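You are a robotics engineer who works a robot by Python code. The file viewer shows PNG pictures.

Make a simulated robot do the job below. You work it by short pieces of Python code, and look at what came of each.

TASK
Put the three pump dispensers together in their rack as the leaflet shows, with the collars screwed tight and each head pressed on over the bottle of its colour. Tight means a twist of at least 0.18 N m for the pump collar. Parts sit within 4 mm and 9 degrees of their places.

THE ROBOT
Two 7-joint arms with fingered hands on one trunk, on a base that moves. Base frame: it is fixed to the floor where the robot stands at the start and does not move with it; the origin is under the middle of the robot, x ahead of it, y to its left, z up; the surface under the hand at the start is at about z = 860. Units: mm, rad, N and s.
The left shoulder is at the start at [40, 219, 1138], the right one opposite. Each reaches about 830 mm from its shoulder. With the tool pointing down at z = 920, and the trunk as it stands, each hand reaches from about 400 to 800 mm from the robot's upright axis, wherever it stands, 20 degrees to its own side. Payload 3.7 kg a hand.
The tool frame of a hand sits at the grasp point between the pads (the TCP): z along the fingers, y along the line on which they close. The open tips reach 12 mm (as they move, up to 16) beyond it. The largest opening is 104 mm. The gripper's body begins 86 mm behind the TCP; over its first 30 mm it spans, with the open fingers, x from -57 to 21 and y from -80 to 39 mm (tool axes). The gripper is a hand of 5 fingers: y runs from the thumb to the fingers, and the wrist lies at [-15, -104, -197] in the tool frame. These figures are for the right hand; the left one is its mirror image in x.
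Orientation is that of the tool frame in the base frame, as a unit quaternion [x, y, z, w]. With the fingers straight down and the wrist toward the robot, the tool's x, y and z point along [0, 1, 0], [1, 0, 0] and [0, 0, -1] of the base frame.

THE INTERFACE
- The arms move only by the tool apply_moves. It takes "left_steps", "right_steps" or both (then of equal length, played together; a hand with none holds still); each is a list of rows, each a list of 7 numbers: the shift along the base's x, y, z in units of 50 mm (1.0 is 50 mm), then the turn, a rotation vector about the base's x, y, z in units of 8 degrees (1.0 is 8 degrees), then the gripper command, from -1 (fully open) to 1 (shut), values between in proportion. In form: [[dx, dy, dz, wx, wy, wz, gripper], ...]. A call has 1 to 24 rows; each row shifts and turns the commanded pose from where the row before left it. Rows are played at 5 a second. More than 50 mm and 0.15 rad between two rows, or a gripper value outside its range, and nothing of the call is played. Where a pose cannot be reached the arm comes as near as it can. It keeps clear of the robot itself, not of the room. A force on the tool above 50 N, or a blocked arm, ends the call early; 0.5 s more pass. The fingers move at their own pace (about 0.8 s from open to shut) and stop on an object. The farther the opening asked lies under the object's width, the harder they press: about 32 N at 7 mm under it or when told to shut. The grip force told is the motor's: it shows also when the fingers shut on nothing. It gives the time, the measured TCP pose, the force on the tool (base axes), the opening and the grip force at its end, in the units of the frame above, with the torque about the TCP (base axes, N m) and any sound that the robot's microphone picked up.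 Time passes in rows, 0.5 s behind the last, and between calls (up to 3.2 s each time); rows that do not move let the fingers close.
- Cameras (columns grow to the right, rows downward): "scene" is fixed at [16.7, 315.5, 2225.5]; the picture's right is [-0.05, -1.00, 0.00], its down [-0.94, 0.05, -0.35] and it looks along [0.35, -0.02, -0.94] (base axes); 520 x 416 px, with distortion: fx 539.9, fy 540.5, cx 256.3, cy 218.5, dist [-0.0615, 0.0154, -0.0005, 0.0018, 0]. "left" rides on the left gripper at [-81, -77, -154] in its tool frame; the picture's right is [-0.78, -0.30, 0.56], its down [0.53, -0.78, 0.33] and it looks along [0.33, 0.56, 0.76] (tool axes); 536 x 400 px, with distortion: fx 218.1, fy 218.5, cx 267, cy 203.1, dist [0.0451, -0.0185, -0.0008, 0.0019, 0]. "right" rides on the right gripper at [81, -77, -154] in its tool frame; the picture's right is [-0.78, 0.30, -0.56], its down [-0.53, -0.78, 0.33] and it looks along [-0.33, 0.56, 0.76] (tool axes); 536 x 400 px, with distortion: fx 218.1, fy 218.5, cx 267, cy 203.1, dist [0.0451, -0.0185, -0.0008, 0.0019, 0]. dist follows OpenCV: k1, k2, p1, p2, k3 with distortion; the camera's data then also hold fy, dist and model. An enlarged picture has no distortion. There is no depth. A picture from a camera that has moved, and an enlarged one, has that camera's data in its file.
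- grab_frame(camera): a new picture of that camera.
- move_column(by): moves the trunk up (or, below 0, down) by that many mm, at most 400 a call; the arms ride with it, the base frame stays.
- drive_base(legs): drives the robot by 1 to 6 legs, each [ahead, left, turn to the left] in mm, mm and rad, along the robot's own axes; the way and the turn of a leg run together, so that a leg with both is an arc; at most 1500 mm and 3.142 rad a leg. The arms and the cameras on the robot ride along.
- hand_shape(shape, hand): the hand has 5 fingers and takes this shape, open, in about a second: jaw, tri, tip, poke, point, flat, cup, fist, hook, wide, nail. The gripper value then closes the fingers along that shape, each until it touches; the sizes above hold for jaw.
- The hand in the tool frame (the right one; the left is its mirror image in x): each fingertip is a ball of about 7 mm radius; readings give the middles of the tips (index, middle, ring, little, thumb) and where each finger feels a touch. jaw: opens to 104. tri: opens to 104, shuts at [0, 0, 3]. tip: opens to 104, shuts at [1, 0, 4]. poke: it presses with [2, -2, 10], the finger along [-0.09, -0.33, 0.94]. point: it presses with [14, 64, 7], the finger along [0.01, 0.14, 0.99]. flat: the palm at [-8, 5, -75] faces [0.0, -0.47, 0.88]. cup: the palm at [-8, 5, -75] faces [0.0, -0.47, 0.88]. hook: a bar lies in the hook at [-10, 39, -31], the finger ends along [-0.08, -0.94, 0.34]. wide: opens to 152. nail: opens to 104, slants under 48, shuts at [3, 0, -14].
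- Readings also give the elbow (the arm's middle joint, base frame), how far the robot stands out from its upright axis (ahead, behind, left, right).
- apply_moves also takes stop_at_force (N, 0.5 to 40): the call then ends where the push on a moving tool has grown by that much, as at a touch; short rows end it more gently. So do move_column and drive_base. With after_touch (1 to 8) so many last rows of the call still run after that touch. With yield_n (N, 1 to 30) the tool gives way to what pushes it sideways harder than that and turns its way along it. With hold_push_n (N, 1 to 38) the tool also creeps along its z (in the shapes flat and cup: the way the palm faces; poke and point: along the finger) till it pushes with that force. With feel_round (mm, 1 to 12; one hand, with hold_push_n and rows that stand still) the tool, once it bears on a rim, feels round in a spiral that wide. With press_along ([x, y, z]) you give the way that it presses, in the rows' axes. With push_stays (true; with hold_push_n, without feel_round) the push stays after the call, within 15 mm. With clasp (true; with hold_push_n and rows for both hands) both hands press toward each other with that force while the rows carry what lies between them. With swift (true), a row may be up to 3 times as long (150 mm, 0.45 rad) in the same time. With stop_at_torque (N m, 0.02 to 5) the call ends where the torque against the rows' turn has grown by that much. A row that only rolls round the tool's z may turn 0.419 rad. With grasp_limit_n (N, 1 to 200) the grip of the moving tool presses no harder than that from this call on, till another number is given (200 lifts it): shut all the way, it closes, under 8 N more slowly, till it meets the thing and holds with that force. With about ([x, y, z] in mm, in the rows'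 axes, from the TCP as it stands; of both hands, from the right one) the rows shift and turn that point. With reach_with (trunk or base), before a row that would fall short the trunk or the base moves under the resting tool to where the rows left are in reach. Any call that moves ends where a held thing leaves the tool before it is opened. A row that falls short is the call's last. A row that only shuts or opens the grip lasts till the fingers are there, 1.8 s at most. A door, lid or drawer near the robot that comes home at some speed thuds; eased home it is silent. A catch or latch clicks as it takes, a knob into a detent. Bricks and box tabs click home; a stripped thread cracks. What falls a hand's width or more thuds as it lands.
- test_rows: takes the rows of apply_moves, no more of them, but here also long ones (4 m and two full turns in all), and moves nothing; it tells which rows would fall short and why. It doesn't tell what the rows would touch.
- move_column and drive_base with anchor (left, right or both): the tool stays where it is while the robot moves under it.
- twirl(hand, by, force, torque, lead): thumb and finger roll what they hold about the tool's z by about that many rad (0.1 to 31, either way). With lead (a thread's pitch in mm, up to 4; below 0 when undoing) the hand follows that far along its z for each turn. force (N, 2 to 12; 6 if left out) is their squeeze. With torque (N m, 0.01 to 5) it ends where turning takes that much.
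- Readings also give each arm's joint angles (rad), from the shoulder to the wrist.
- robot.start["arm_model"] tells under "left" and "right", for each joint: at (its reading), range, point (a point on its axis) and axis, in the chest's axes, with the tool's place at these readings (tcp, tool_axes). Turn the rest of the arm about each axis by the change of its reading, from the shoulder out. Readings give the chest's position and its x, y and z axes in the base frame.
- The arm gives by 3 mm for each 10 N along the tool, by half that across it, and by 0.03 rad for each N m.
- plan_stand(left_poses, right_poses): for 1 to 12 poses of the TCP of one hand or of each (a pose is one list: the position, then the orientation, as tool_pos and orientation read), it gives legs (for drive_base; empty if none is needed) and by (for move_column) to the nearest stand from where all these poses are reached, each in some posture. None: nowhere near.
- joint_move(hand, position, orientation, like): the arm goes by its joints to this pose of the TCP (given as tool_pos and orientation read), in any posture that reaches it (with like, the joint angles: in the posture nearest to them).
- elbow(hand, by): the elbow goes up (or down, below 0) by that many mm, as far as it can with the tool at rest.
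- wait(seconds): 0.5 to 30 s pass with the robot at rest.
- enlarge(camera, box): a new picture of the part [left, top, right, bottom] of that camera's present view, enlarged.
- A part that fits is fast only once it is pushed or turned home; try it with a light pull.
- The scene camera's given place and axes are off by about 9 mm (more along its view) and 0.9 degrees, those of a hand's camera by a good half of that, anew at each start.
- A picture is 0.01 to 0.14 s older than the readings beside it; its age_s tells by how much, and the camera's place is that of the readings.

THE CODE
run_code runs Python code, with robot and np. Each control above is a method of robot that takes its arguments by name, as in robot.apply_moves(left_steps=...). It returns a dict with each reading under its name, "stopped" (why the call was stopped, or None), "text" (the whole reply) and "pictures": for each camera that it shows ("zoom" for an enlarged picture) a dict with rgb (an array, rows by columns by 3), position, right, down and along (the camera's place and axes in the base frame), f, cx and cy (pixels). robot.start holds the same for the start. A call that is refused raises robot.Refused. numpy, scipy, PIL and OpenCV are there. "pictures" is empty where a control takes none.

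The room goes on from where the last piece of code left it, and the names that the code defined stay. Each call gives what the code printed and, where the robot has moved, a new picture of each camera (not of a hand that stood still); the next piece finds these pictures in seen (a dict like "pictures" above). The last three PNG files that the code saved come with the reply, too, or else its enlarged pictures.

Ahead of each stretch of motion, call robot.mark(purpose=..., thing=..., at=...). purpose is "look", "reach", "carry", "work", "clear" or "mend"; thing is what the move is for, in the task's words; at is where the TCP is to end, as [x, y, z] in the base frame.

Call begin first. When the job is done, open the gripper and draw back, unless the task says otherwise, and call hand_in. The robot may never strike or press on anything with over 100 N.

Request:
begin()

```text
The code runs in /workdir/runs/start0.
time: 0.0
left_tool_pos: [474.2, 352.4, 1089.8]
left_orientation: [0.707, 0.707, 0.0, 0.001]
left_contact_force: [-0.3, -0.1, -0.1]
left_moment: [-0.02, 0.01, -0.01]
left_finger_gap: 103.6
left_gripper_force: 0.1
left_shape: jaw
left_fingertips: [[-5.8, 58.4, 2.7], [11.2, 58.4, 3.3], [28.1, 60.4, 0.5], [42.9, 57.3, -17.8], [0.1, -58.7, 1.7]]
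left_joint angles: [1.119, 1.031, -0.412, 1.895, 1.147, -1.824, 0.504]
left_elbow: [202.6, 484.0, 1079.3]
right_tool_pos: [422.8, -60.1, 1061.2]
right_orientation: [0.707, 0.707, -0.001, 0.0]
right_contact_force: [0.4, -1.1, -0.8]
right_moment: [-0.02, -0.03, -0.01]
right_finger_gap: 103.6
right_gripper_force: 0.2
right_shape: jaw
right_fingertips: [[6.3, 58.1, 3.3], [-10.4, 59.1, 3.6], [-28.0, 58.6, 0.3], [-43.1, 56.6, -19.0], [-0.7, -58.5, 1.7]]
right_joint angles: [1.663, 0.504, -1.222, 2.122, 1.18, -1.861, 1.473]
right_elbow: [325.1, -353.1, 1173.1]
trunk travel left (down, up): [-375.0, 96.0]
robot x, y, heading: [-0.7, -4.0, -0.001]
stands out: [551.0, 359.0, 566.0, 424.0]
chest position: [2.2, 1.2, 1137.4]
chest axes: [[1.0, 0.0, -0.0019], [0.0, 1.0, -0.0012], [0.0019, 0.0012, 1.0]]
at 0 s; pictures: scene, right, left
```

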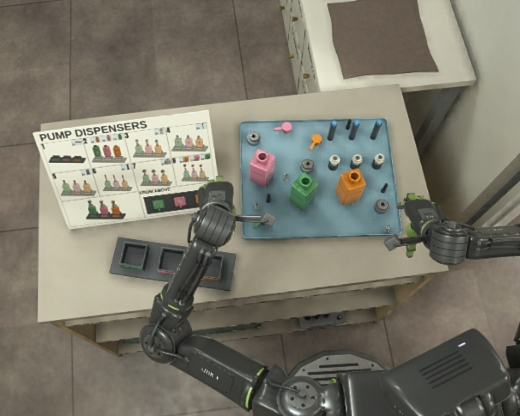

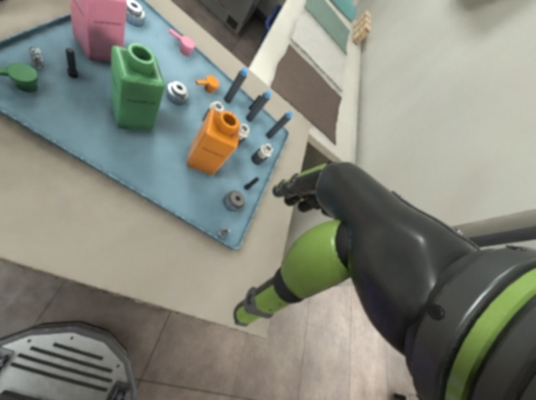

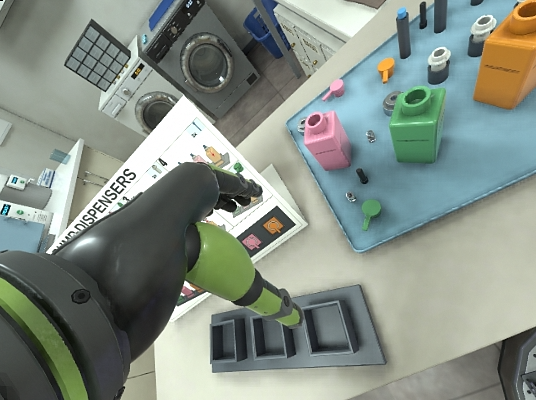

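```python
from PIL import Image
import cv2
def save(p,name,scale=1):
    im=Image.fromarray(p['rgb'])
    if scale!=1: im=im.resize((int(im.width*scale),int(im.height*scale)),Image.LANCZOS)
    im.save(name)
r=robot.enlarge(camera='scene',box=[25,105,225,235]); z1=r['pictures']['zoom']; print(z1['rgb'].shape, {k:v for k,v in z1.items() if k!='rgb'})
save(z1,'a.png')
r=robot.enlarge(camera='scene',box=[230,105,410,245]); z2=r['pictures']['zoom']; save(z2,'b.png')
print(r['text'])
print(robot.start.keys())
print(robot.start['arm_model'])
for c,p in robot.start['pictures'].items(): print(c,{k:v for k,v in p.items() if k!='rgb'})
```

```text
(417, 520, 3) {'position': array([  16.7,  315.5, 2225.5]), 'right': array([-0.0504, -0.9987,  0.    ]), 'down': array([-0.9352,  0.0472, -0.3509]), 'along': array([ 0.3504, -0.0177, -0.9364]), 'f': 1377.8, 'cx': 599.7, 'cy': 334.0, 'age_s': 0.05}
2.87 times; it has an f, cx and cy of its own
dict_keys(['stopped', 'text', 'time', 'left_tool_pos', 'left_orientation', 'left_contact_force', 'left_moment', 'left_finger_gap', 'left_gripper_force', 'left_shape', 'left_fingertips', 'left_joint angles', 'left_elbow', 'right_tool_pos', 'right_orientation', 'right_contact_force', 'right_moment', 'right_finger_gap', 'right_gripper_force', 'right_shape', 'right_fingertips', 'right_joint angles', 'right_elbow', 'trunk travel left (down, up)', 'robot x, y, heading', 'stands out', 'chest position', 'chest axes', 'pictures', 'arm_model'])
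{'left': {'at': [1.11893, 1.03219, -0.41207, 1.89473, 1.14703, -1.82335, 0.50475], 'range': [[-1.15192, 2.96706], [-0.40143, 2.56563], [-2.56563, 2.56563], [0.03491, 2.51327], [-2.86234, 2.86234], [-2.00713, 2.00713], [-3.00197, 3.00197]], 'point': [[37.8, 149.2, 0.8], [37.8, 217.8, 0.9], [81.8, 299.5, -20.2], [198.5, 486.0, -56.0], [260.9, 457.1, 10.7], [365.3, 363.7, 152.2], [398.5, 363.8, 108.4]], 'axis': [[0.0, -1.0, -0.0012], [0.435, -0.0011, 0.9005], [-0.4619, -0.8587, 0.2221], [0.534, -0.4692, -0.7033], [-0.5243, 0.4688, -0.7108], [-0.385, -0.8751, -0.2932], [-0.6044, -0.001, 0.7967]], 'slides': [False, False, False, False, False, False, False], 'tcp': [470.4, 348.9, -44.7], 'tool_axes': [[-0.0003, 1.0, 0.001], [1.0, 0.0003, 0.0033], [0.0033, 0.001, -1.0]]}, 'right': {'at': [1.66347, 0.50492, -1.22086, 2.1218, 1.18054, -1.8607, 1.47376], 'range': [[-1.15192, 2.96706], [-0.40143, 2.56563], [-2.56563, 2.56563], [0.03491, 2.51327], [-2.86234, 2.86234], [-2.00713, 2.00713], [-3.00197, 3.00197]], 'point': [[37.8, -152.0, 0.5], [37.8, -220.5, 0.4], [120.8, -266.6, 8.2], [322.6, -357.6, 34.1], [332.6, -267.9, 66.3], [313.1, -78.1, 123.1], [346.3, -78.0, 79.2]], 'axis': [[0.0, -1.0, -0.0012], [0.0945, 0.0012, -0.9955], [0.8713, -0.4839, 0.0821], [-0.2539, -0.3011, 0.9192], [-0.0983, 0.9534, 0.2852], [0.7933, -0.098, 0.6009], [0.6038, 0.0009, -0.7971]], 'slides': [False, False, False, False, False, False, False], 'tcp': [418.0, -62.8, -73.9], 'tool_axes': [[0.0002, 1.0, 0.0014], [1.0, -0.0002, 0.0025], [0.0025, 0.0014, -1.0]]}}
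scene {'position': array([  16.7,  315.5, 2225.5]), 'right': array([-0.0504, -0.9987,  0.    ]), 'down': array([-0.9352,  0.0472, -0.3509]), 'along': array([ 0.3504, -0.0177, -0.9364]), 'f': 539.9, 'cx': 256.3, 'cy': 218.5, 'fy': 540.5, 'dist': array([-0.0615,  0.0154, -0.0005,  0.0018,  0.    ]), 'model': 'radial', 'age_s': 0.05}
right {'position': array([ 345.4,   20.3, 1215.9]), 'right': array([ 0.2957, -0.7757,  0.5575]), 'down': array([-0.777 , -0.5349, -0.3321]), 'along': array([ 0.5558, -0.3349, -0.7609]), 'f': 218.1, 'cx': 267.0, 'cy': 203.1, 'fy': 218.5, 'dist': array([ 0.0451, -0.0185, -0.0008,  0.0019,  0.    ]), 'model': 'radial', 'age_s': 0.019}
left {'position': array([ 399.5,  271. , 1243.7]), 'right': array([-0.2955, -0.7772, -0.5556]), 'down': array([-0.7774,  0.5337, -0.333 ]), 'along': array([ 0.5553,  0.3335, -0.7618]), 'f': 218.1, 'cx': 267.0, 'cy': 203.1, 'fy': 218.5, 'dist': array([ 0.0451, -0.0185, -0.0008,  0.0019,  0.    ]), 'model': 'radial', 'age_s': 0.04}
at 0 s; pictures: a.png, b.png
```

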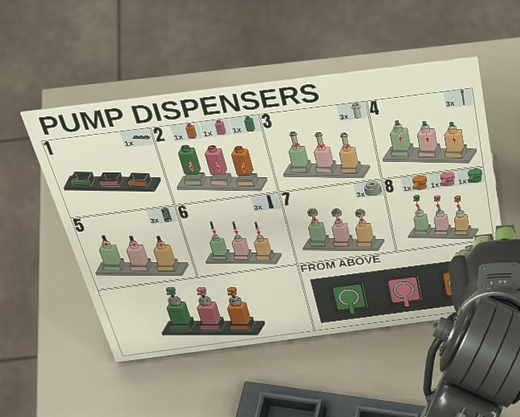

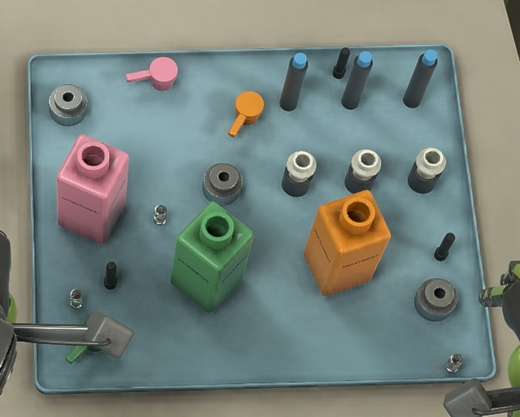

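```python
def zoom(cam,box,name=None,scale=2):
    r=robot.enlarge(camera=cam,box=[int(b) for b in box]); p=r['pictures']['zoom']
    if name: save(p,name,scale)
    return p
zoom('scene',[38,130,128,200],'a.png')
zoom('scene',[118,120,208,190],'b.png')
zoom('scene',[128,160,218,230],'c.png')
```

```text
at 0 s; pictures: a.png, b.png, c.png
```

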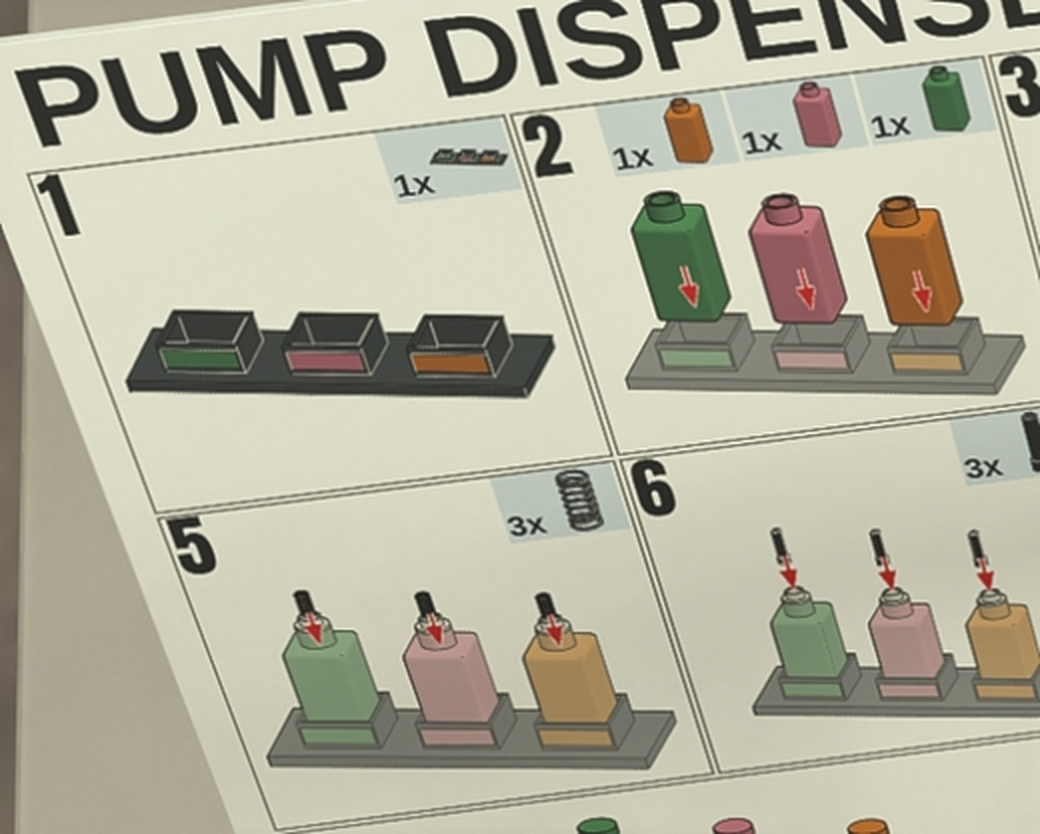

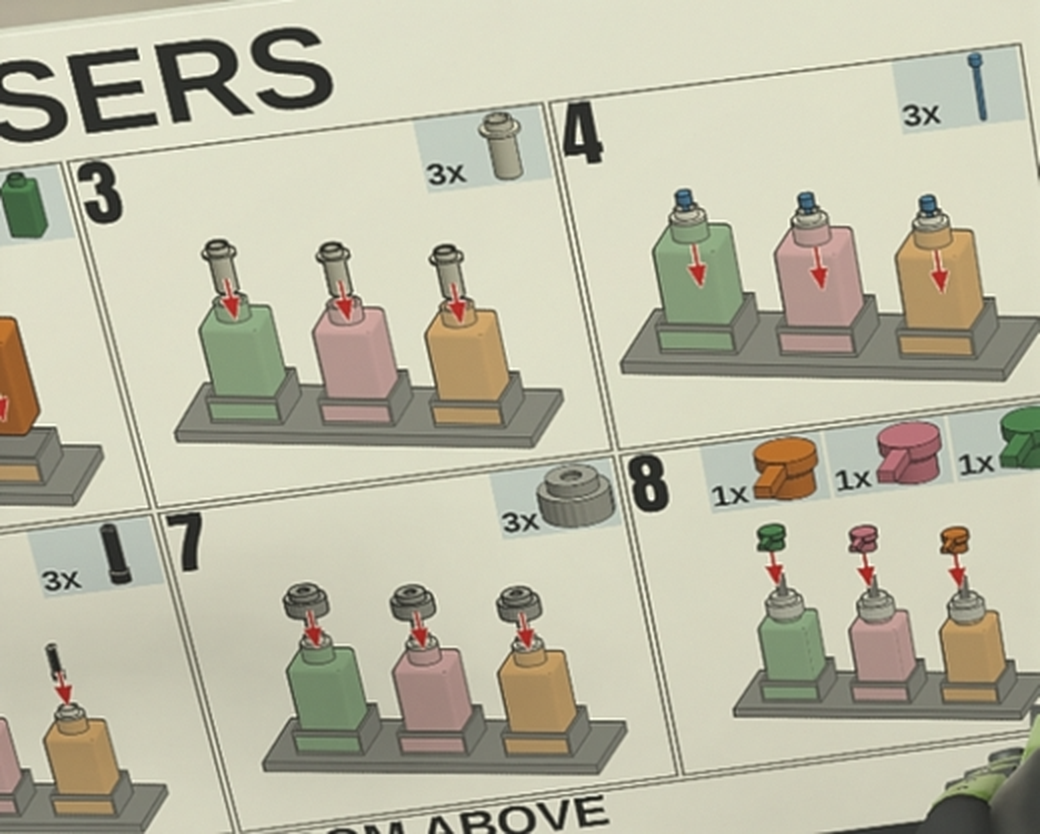

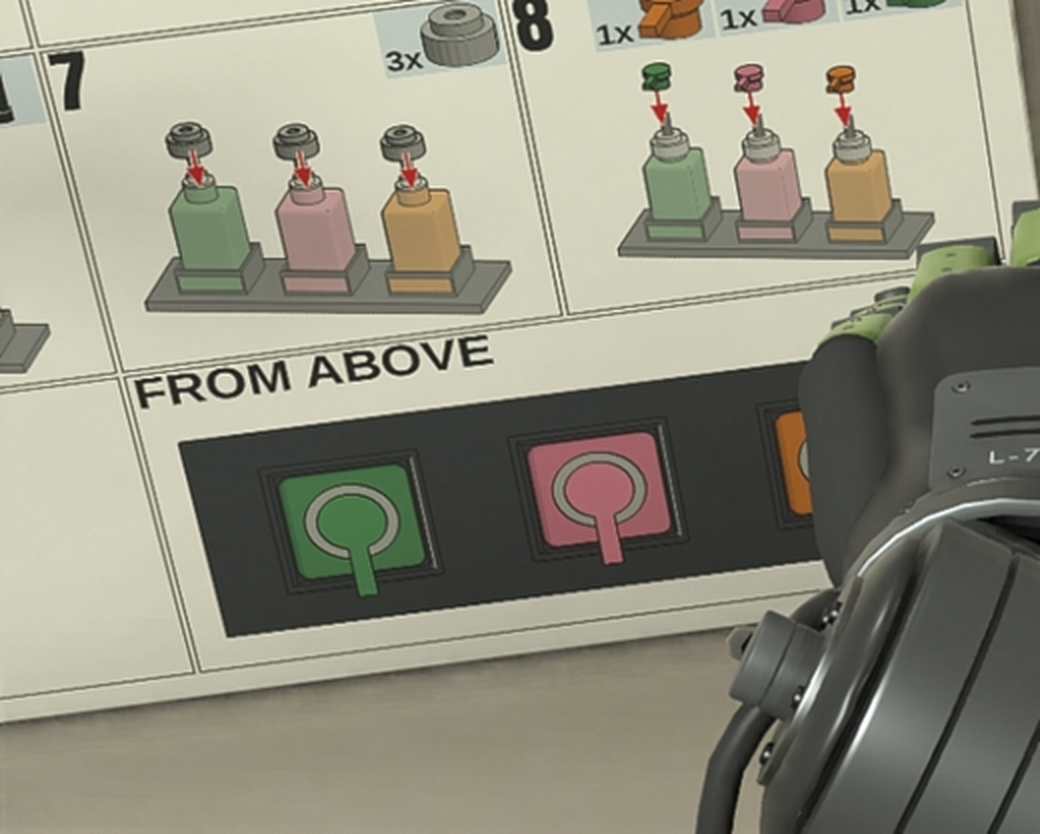

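```python
zoom('scene',[62,175,152,235],'a.png')
zoom('scene',[100,220,250,310],'b.png')
zoom('scene',[310,110,400,180],'c.png')
```

```text
at 0 s; pictures: a.png, b.png, c.png
```

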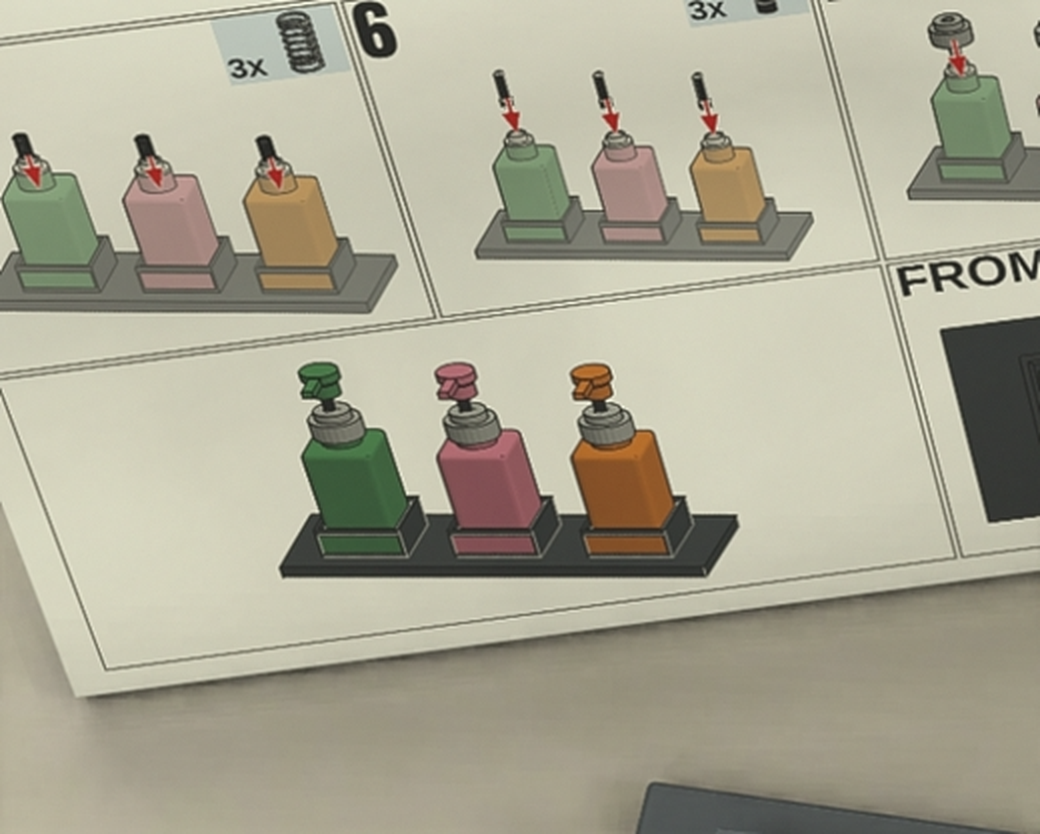

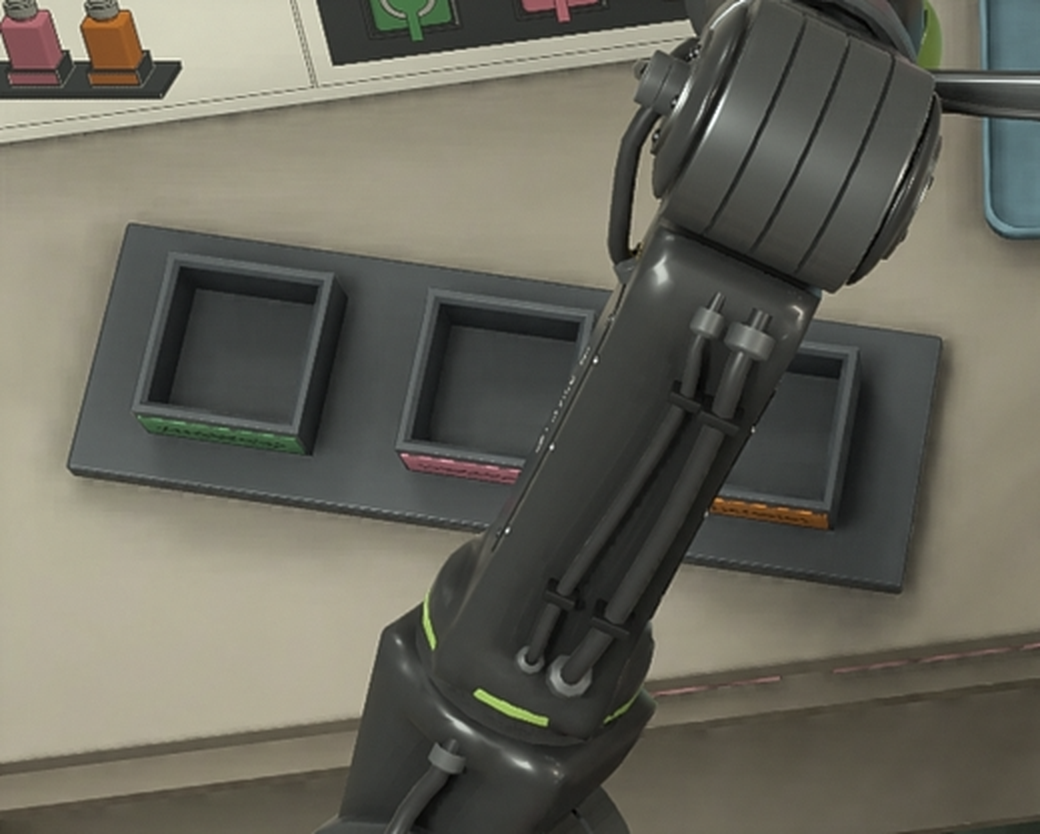

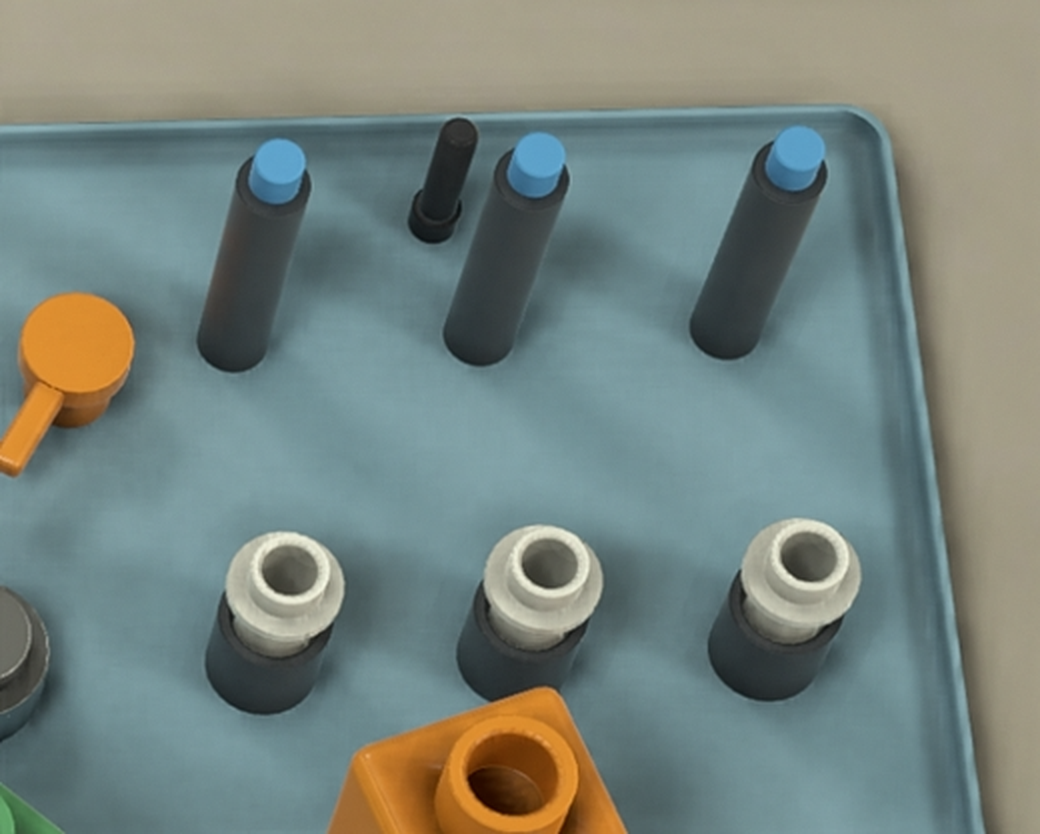

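```python
zoom('left',[380,0,536,120],'a.png')
zoom('left',[280,90,440,250],'b.png')
zoom('right',[150,50,310,250],'c.png')
```

```text
at 0 s; pictures: a.png, b.png, c.png
```

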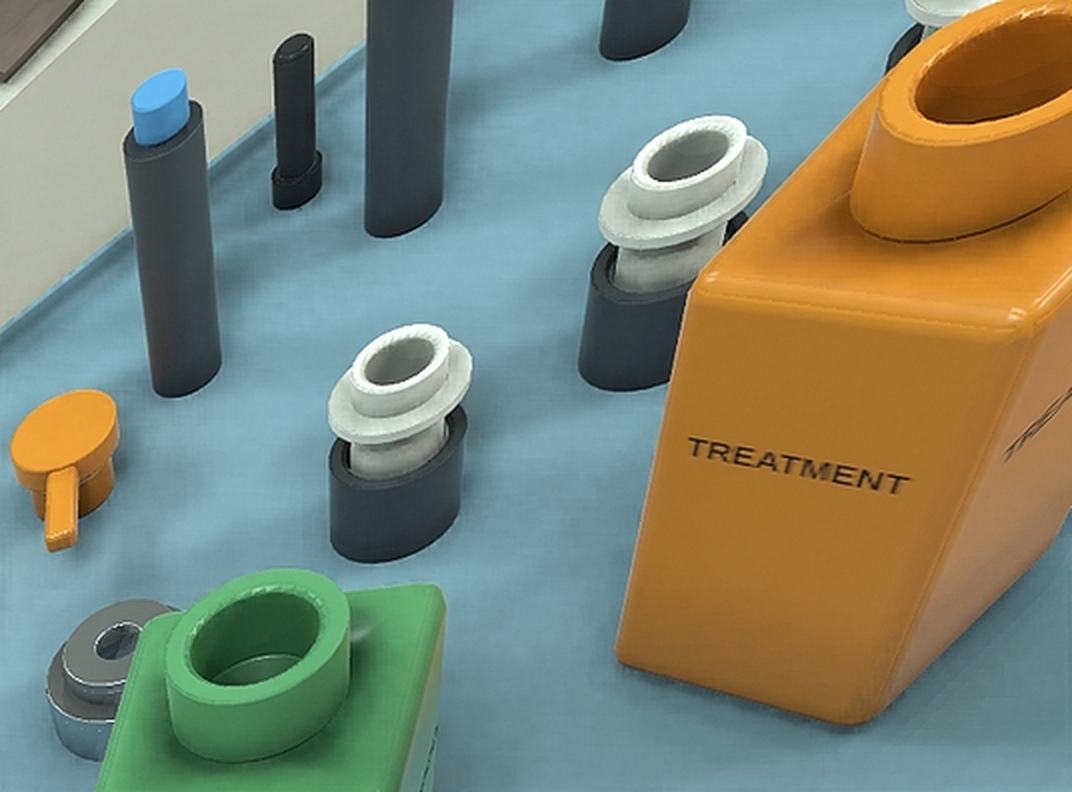

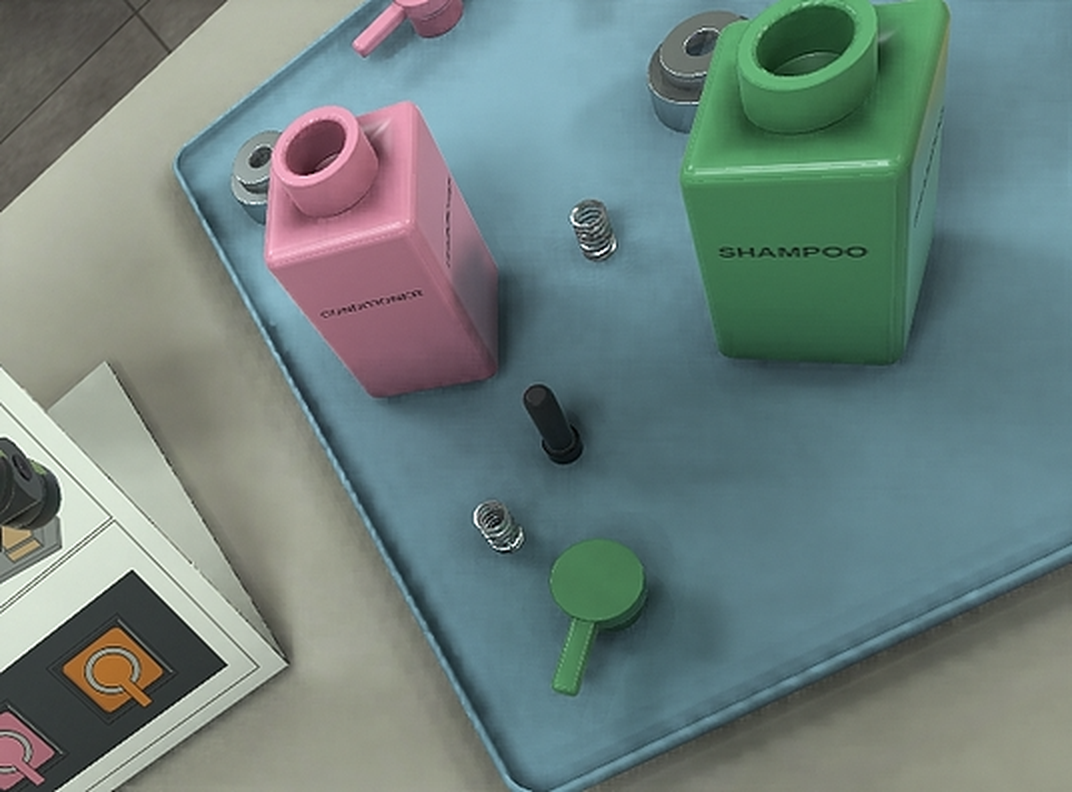

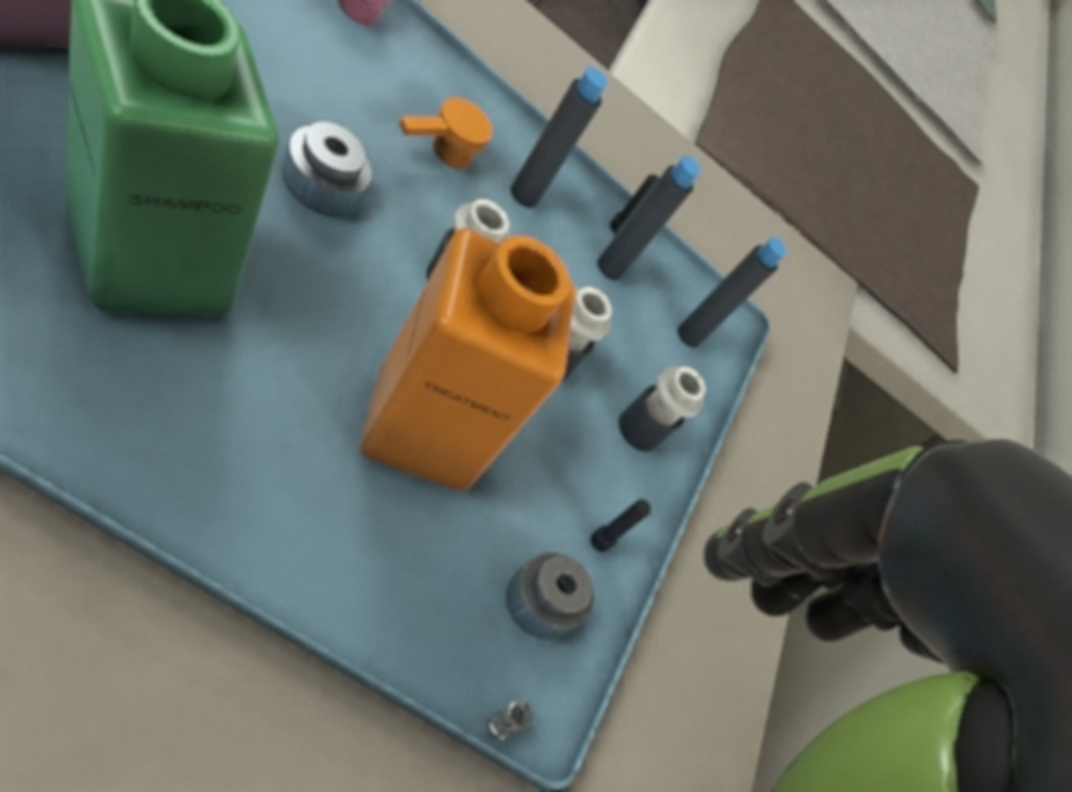

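```python
from scipy.spatial.transform import Rotation as Rot
from scipy.optimize import least_squares
np.set_printoptions(precision=2,suppress=True,linewidth=150)
def ray(p,u,v):
    if 'dist' in p:
        K=np.array([[p['f'],0,p['cx']],[0,p['fy'],p['cy']],[0,0,1.]])
        x,y=cv2.undistortPoints(np.array([[[u,v]]],float),K,np.array(p['dist'],float))[0,0]
    else: x=(u-p['cx'])/p['f']; y=(v-p['cy'])/p['f']
    d=x*np.array(p['right'])+y*np.array(p['down'])+np.array(p['along'])
    return np.array(p['position'],float),d/np.linalg.norm(d)
def onz(p,u,v,z):
    o,d=ray(p,u,v); return o+d*(z-o[2])/d[2]
def proj(p,X):
    X=np.atleast_2d(X)-p['position']; x=X@p['right']/(X@p['along']); y=X@p['down']/(X@p['along'])
    if 'dist' in p:
        k1,k2,p1,p2,k3=p['dist']; r2=x*x+y*y; s=1+k1*r2+k2*r2*r2
        x,y=x*s+2*p1*x*y+p2*(r2+2*x*x), y*s+p1*(r2+2*y*y)+2*p2*x*y
        return np.stack([p['f']*x+p['cx'],p['fy']*y+p['cy']],-1)
    return np.stack([p['f']*x+p['cx'],p['f']*y+p['cy']],-1)
def tri(rays):
    A=np.zeros((3,3));b=np.zeros(3)
    for o,d in rays:
        M=np.eye(3)-np.outer(d,d);A+=M;b+=M@o
    X=np.linalg.solve(A,b)
    return X,[float(np.linalg.norm(np.cross(X-o,d))) for o,d in rays]
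S0=robot.start['pictures']
pts={'pinkneck':((262,156),(314,119),None),'greenneck':((305,181),(421,96),(141,52)),'orangeneck':((354,175),(529,8),(229,120)),
'tube1':((333.5,123),(402,12),(245,71)),'body1':((334,158),(439,53),(216,105)),'orhead':((316,139),(386,64),(212,81)),'grhead':(None,(372,207),(23,72))}
for k,(a,b,c) in pts.items():
    rs=[ray(S0[n],*q) for n,q in zip(['scene','left','right'],(a,b,c)) if q]
    print(k,*tri(rs))
for k,q in dict(r1=(118,237),r2=(236,254),r3=(230,290),r4=(109,271),t1=(240,122),t2=(386,118),t3=(400,235),t4=(242,238),tabFL=(38,322),tabFR=(448,271),leaf1=(70,229),leaf2=(216,212)).items(): print(k,onz(S0['scene'],*q,860))
for box in ([300,100,390,170],[0,0,89,66],[0,0,60,50]):
    p=zoom('scene',box); print(p['rgb'].shape,p['f'],p['cx'],p['cy'])
p=zoom('left',[300,100,389,166]); print(p['rgb'].shape,{k:v for k,v in p.items() if k!='rgb'})
```

```text
pinkneck [ 632.64  265.34 1020.96] [4.859499898070301, 4.859499898070217]
greenneck [586.68 153.9  983.05] [13.615412522293777, 4.1574102279544, 9.825868851027861]
orangeneck [596.77  29.63 982.62] [11.862890069192769, 7.328697907370886, 9.075957113487986]
tube1 [769.12  58.23 947.83] [11.992133326032109, 5.784437682664616, 11.805834694573193]
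body1 [680.58  62.63 914.31] [11.57660550327528, 6.341018261426623, 9.068889271973584]
orhead [756.57 100.82 889.09] [13.621647613233376, 7.2844124343754295, 11.204283600718512]
grhead [543.96 261.24 873.72] [0.7326582508467446, 0.7326582508465993]
r1 [493.49 662.7  860.  ]
r2 [430.62 348.21 860.  ]
r3 [334.77 367.34 860.  ]
r4 [400.45 682.99 860.  ]
t1 [828.22 321.95 860.  ]
t2 [ 820.88 -103.71  860.  ]
t3 [461.12 -92.28 860.  ]
t4 [474.21 330.56 860.  ]
tabFL [274.17 860.93 860.  ]
tabFR [ 355.49 -204.85  860.  ]
leaf1 [522.73 794.69 860.  ]
leaf2 [551.98 398.02 860.  ]
(417, 520, 3) 3097.4 -250.7 689.0
(417, 520, 3) 3000.4 1461.3 1244.9
(417, 520, 3) 4272.5 2089.6 1768.6
(396, 536, 3) {'position': array([ 399.5,  271. , 1243.7]), 'right': array([-0.3 , -0.78, -0.56]), 'down': array([-0.78,  0.53, -0.33]), 'along': array([ 0.56,  0.33, -0.76]), 'f': 1320.5, 'cx': -193.8, 'cy': 616.0, 'age_s': 0.04}
at 0 s; pictures: 014_zoom.png, 015_zoom.png, 016_zoom.png
```

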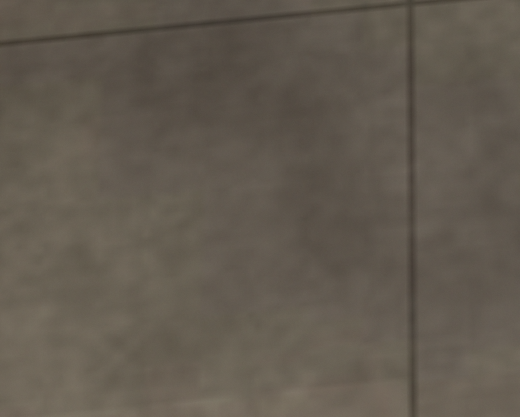

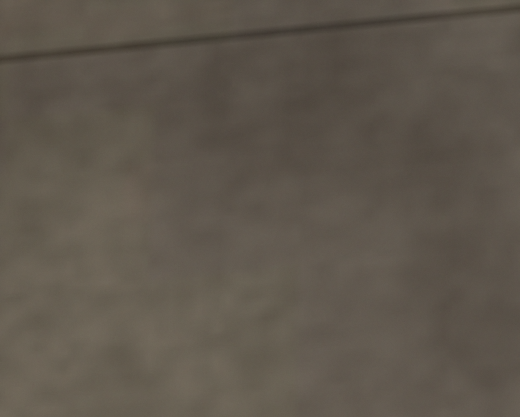

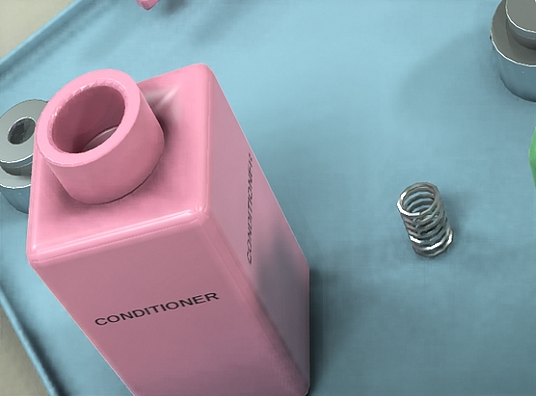

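```python
import time, os
BASE={c:{k:v for k,v in S0[c].items() if k!='rgb'} for c in S0}
def n2pix(cam,x,y):
    b=BASE[cam]; k1,k2,p1,p2,k3=b['dist']; r2=x*x+y*y; s=1+k1*r2+k2*r2*r2
    return b['f']*(x*s+2*p1*x*y+p2*(r2+2*x*x))+b['cx'], b['fy']*(y*s+p1*(r2+2*y*y)+2*p2*x*y)+b['cy']
def mosaic(cam,box,zf=6,tw=84,th=63):
    tiles=[]
    nx=max(1,int(np.ceil((box[2]-box[0]-8)/(tw-8))));ny=max(1,int(np.ceil((box[3]-box[1]-8)/(th-8))))
    for u in np.linspace(box[0],box[2]-tw,nx):
        for v in np.linspace(box[1],box[3]-th,ny):
            tiles.append(zoom(cam,[u,v,int(u)+tw,int(v)+th]))
    F=BASE[cam]['f']*zf
    ex=np.array([[(0-t['cx'])/t['f'],(0-t['cy'])/t['f'],(t['rgb'].shape[1]-1-t['cx'])/t['f'],(t['rgb'].shape[0]-1-t['cy'])/t['f']] for t in tiles])
    x0,y0=ex[:,:2].min(0);x1,y1=ex[:,2:].max(0)
    W=int((x1-x0)*F);H=int((y1-y0)*F);cx=-x0*F;cy=-y0*F
    acc=np.zeros((H,W,3),np.float32);w=np.zeros((H,W),np.float32)
    for t in tiles:
        s=F/t['f'];M=np.array([[s,0,cx-s*t['cx']],[0,s,cy-s*t['cy']]])
        h_,w_=t['rgb'].shape[:2]
        m=np.outer(np.minimum(np.arange(h_),np.arange(h_)[::-1]).clip(0,30),np.minimum(np.arange(w_),np.arange(w_)[::-1]).clip(0,30)).astype(np.float32)
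        mm=cv2.warpAffine(m,M,(W,H)); acc+=cv2.warpAffine(t['rgb'],M,(W,H),flags=cv2.INTER_CUBIC,borderMode=cv2.BORDER_REPLICATE)*mm[...,None]; w+=mm
    out={k:tiles[0][k] for k in ('position','right','down','along')}
    out.update(rgb=(acc/np.maximum(w,1e-6)[...,None]).clip(0,255).astype(np.uint8),f=F,cx=cx,cy=cy,cam=cam)
    return out
t=time.time()
M0={}
M0['scene']=mosaic('scene',[90,100,440,310]); print(time.time()-t)
M0['left']=mosaic('left',[190,0,536,390]); print(time.time()-t)
M0['right']=mosaic('right',[0,0,340,340]); print(time.time()-t)
for c in M0: print(M0[c]['rgb'].shape)
save(M0['scene'],'a.png',0.6);save(M0['left'],'b.png',0.5);save(M0['right'],'c.png',0.5)
```

```text
10.818044424057007
35.46021556854248
58.761743783950806
(1297, 2117, 3)
(2306, 2058, 3)
(2021, 2047, 3)
at 0 s; pictures: a.png, b.png, c.png
```

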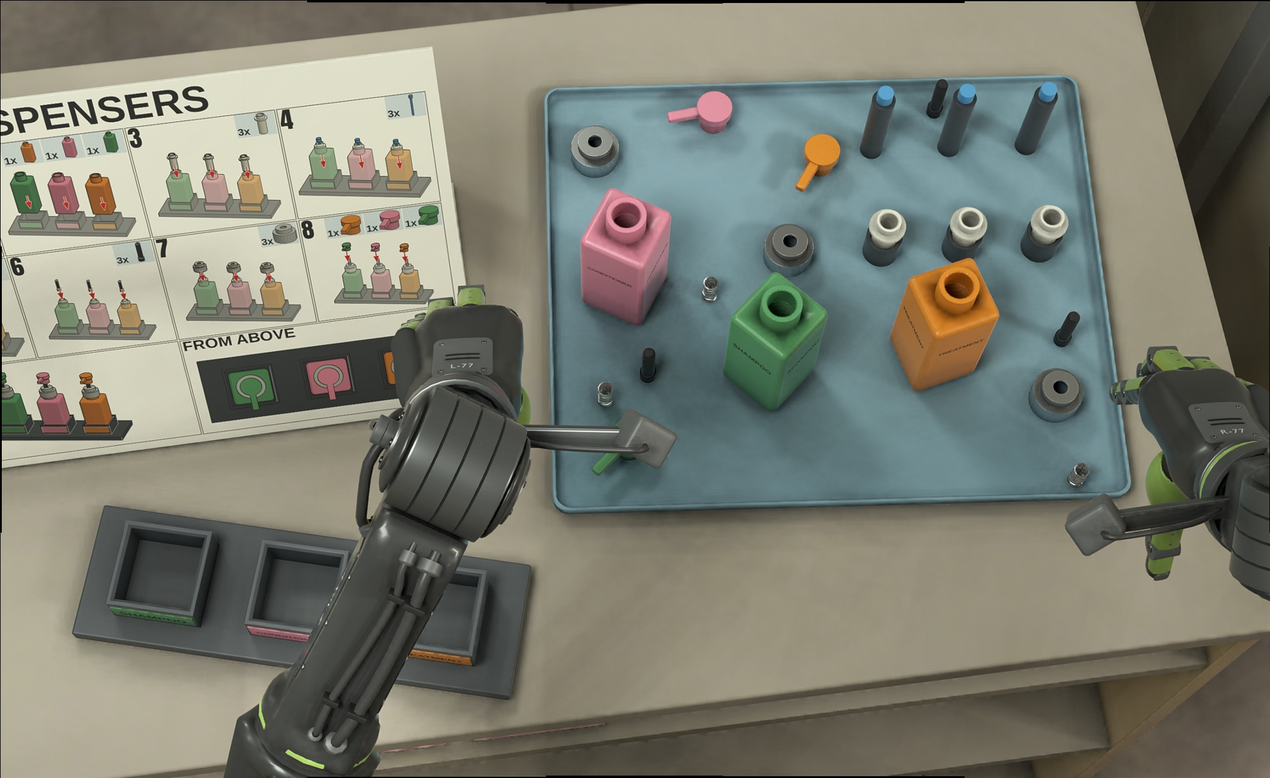

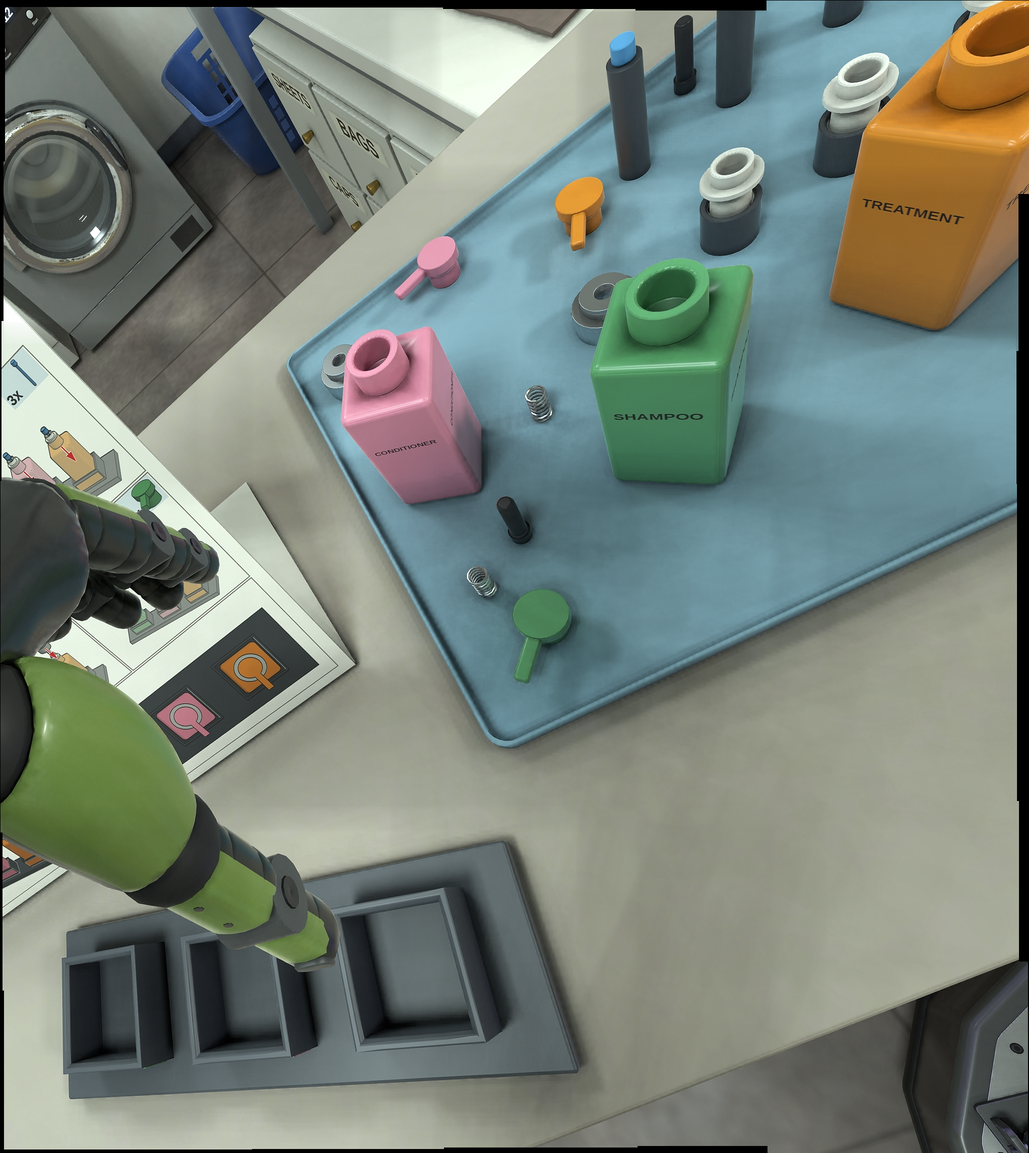

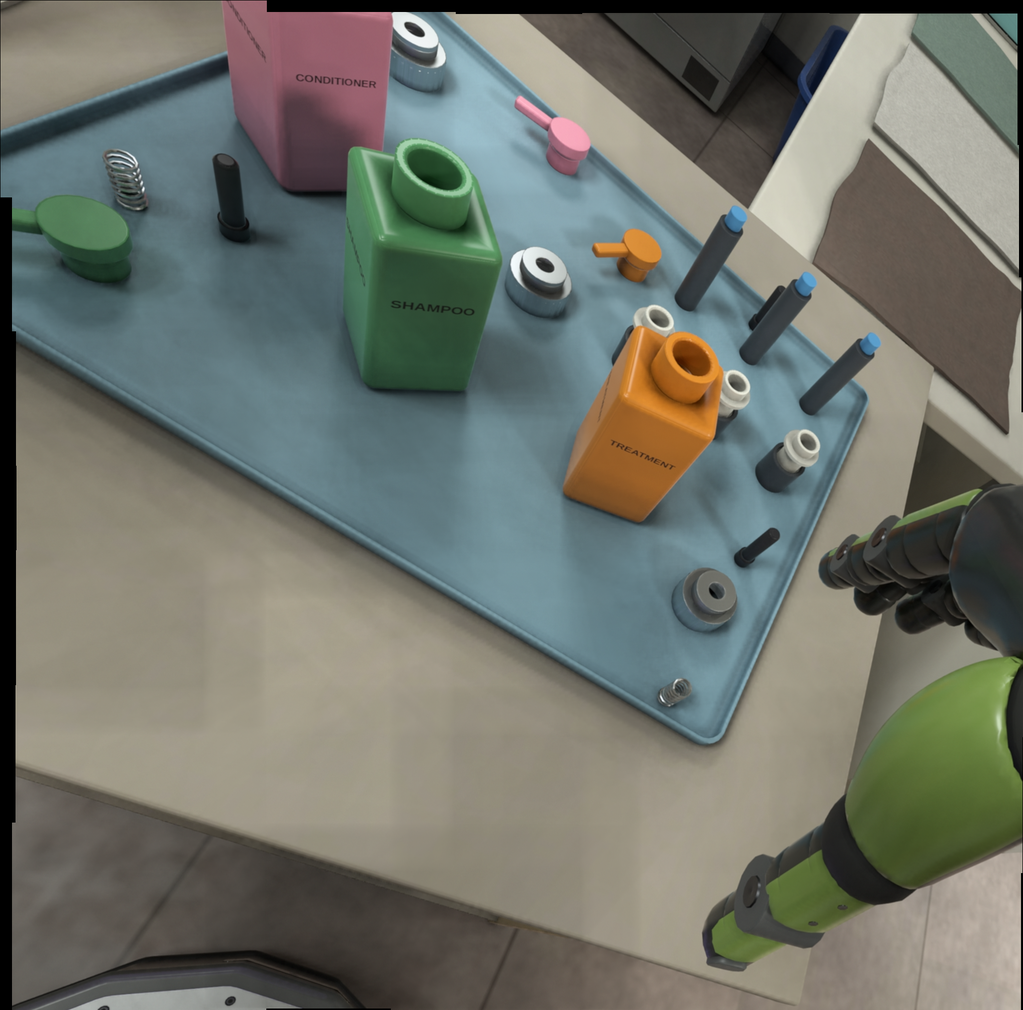

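```python
from scipy.ndimage import map_coordinates, gaussian_filter
def circ(c,r,n=72,a0=0,a1=2*np.pi,nrm=None):
    a=np.linspace(a0,a1,n,endpoint=False)
    P=r*np.stack([np.cos(a),np.sin(a),0*a],1)
    if nrm is not None:
        nrm=np.array(nrm)/np.linalg.norm(nrm); ax=np.cross([0,0,1],nrm); s=np.linalg.norm(ax)
        if s>1e-9: P=Rot.from_rotvec(ax/s*np.arcsin(s)).apply(P)
    return np.array(c)+P
def fim(p):
    if '_f' not in p: p['_f']=[gaussian_filter(p['rgb'][...,i].astype(np.float32),0.8) for i in range(3)]
    return p['_f']
def edges(p,q,nr,w):
    s=np.arange(-w,w+.01,.25)
    P=q[:,None,:]+nr[:,None,:]*s[None,:,None]
    I=np.stack([map_coordinates(ch,[P[...,1],P[...,0]],order=1,mode='nearest') for ch in fim(p)],-1)
    G=np.linalg.norm(np.gradient(gaussian_filter(I,(0,2,0)),axis=1),axis=-1)
    Gw=G*np.exp(-0.5*(s/w)**2)
    i=Gw.argmax(1)
    return P[np.arange(len(q)),i],G[np.arange(len(q)),i]*4
def fitcirc(p,u,v,z,r,ws=(6,4,2.5,2),fixr=False,a0=0,a1=2*np.pi,nrm=None):
    c=onz(p,u,v,z); x=np.array([c[0],c[1],r])
    for w in ws:
        q=proj(p,circ([x[0],x[1],z],x[2],72,a0,a1,nrm)); q2=proj(p,circ([x[0],x[1],z],x[2],72,a0+.01,a1+.01,nrm))
        t=q2-q;t/=np.linalg.norm(t,axis=1)[:,None];nr=np.stack([t[:,1],-t[:,0]],1)
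        e,g=edges(p,q,nr,w); wt=np.clip(g/np.median(g),0,1.2)
        H,W=p['rgb'].shape[:2]; wt*=(e[:,0]>3)&(e[:,1]>3)&(e[:,0]<W-4)&(e[:,1]<H-4)
        f=lambda y:wt*((proj(p,circ([y[0],y[1],z],r if fixr else y[2],72,a0,a1,nrm))-e)*nr).sum(1)
        x=least_squares(f,x,loss='cauchy',f_scale=max(.5,w/4)).x
    if fixr:x[2]=r
    c=np.array([x[0],x[1],z]); res=np.median(abs(f(x)))
    return dict(c=c,r=x[2],uv=proj(p,c)[0],res=res,q=proj(p,circ(c,x[2],72,a0,a1,nrm)),ang=x[2]/np.linalg.norm(c-p['position']))
def sheet(items,name,cell=200,cols=6):
    ims=[]
    for p,q,lab in items:
        c=q.mean(0);h=max(np.ptp(q,axis=0))*0.8+6;s=cell/(2*h)
        M=np.array([[s,0,cell/2-s*c[0]],[0,s,cell/2-s*c[1]]])
        im=cv2.warpAffine(p['rgb'],M,(cell,cell),flags=cv2.INTER_CUBIC)
        for a in q[::2]: cv2.circle(im,tuple(np.round((a*s+M[:,2])*8).astype(int)),8,(255,0,0),-1,cv2.LINE_AA,3)
        cv2.putText(im,lab,(2,12),0,.42,(255,255,0),1);ims.append(im)
    while len(ims)%cols: ims.append(np.zeros_like(ims[0]))
    Image.fromarray(np.vstack([np.hstack(ims[i:i+cols]) for i in range(0,len(ims),cols)])).save(name)
F0={'scene':dict(nP=(625,213),nG=(781,303),nO=(960,286),t1=(886,93),t2=(966,92),t3=(1048,90),b1=(888,220),b2=(970,218),b3=(1051,216),hP=(715,107),hO=(822,149),c1=(595,141),c2=(790,240),c3=(1060,386),p3=(941,84),p2=(1073,317),p1=(648,353)),
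'left':dict(nP=(372,351),nG=(667,287),nO=(997,30),t1=(623,42),b1=(736,162),b2=(865,70),hP=(437,255),hO=(580,199),hG=(541,614),p3=(684,21),p1=(505,504)),
'right':dict(nG=(434,168),nO=(691,354),t1=(737,213),t2=(807,279),t3=(871,340),b1=(659,318),b2=(736,383),b3=(806,441),hP=(571,135),hO=(642,247),hG=(84,224),c1=(414,32),c2=(544,265),c3=(716,590),p1=(225,160),p2=(774,534))}
ZR=dict(n=(975,11),t=(940,6),b=(908,6.8),h=(882,13),c=(888,4.8),p=(902,4))
sc={'scene':.6,'left':.5,'right':.5}
FIT={};items=[]
for cam in F0:
    for k,(u,v) in F0[cam].items():
        z,r=ZR[k[0]]
        f=fitcirc(M0[cam],u/sc[cam],v/sc[cam],z,r,ws=(4,3,2,1.5) if cam=='scene' else (6,4,2.5,2)); FIT[cam,k]=f
        items.append((M0[cam],f['q'],f"{cam[0]} {k} r{f['r']:.1f} e{f['res']:.2f}"))
sheet(items,'a.png',150,8)
```

```text
at 0 s; pictures: a.png
```

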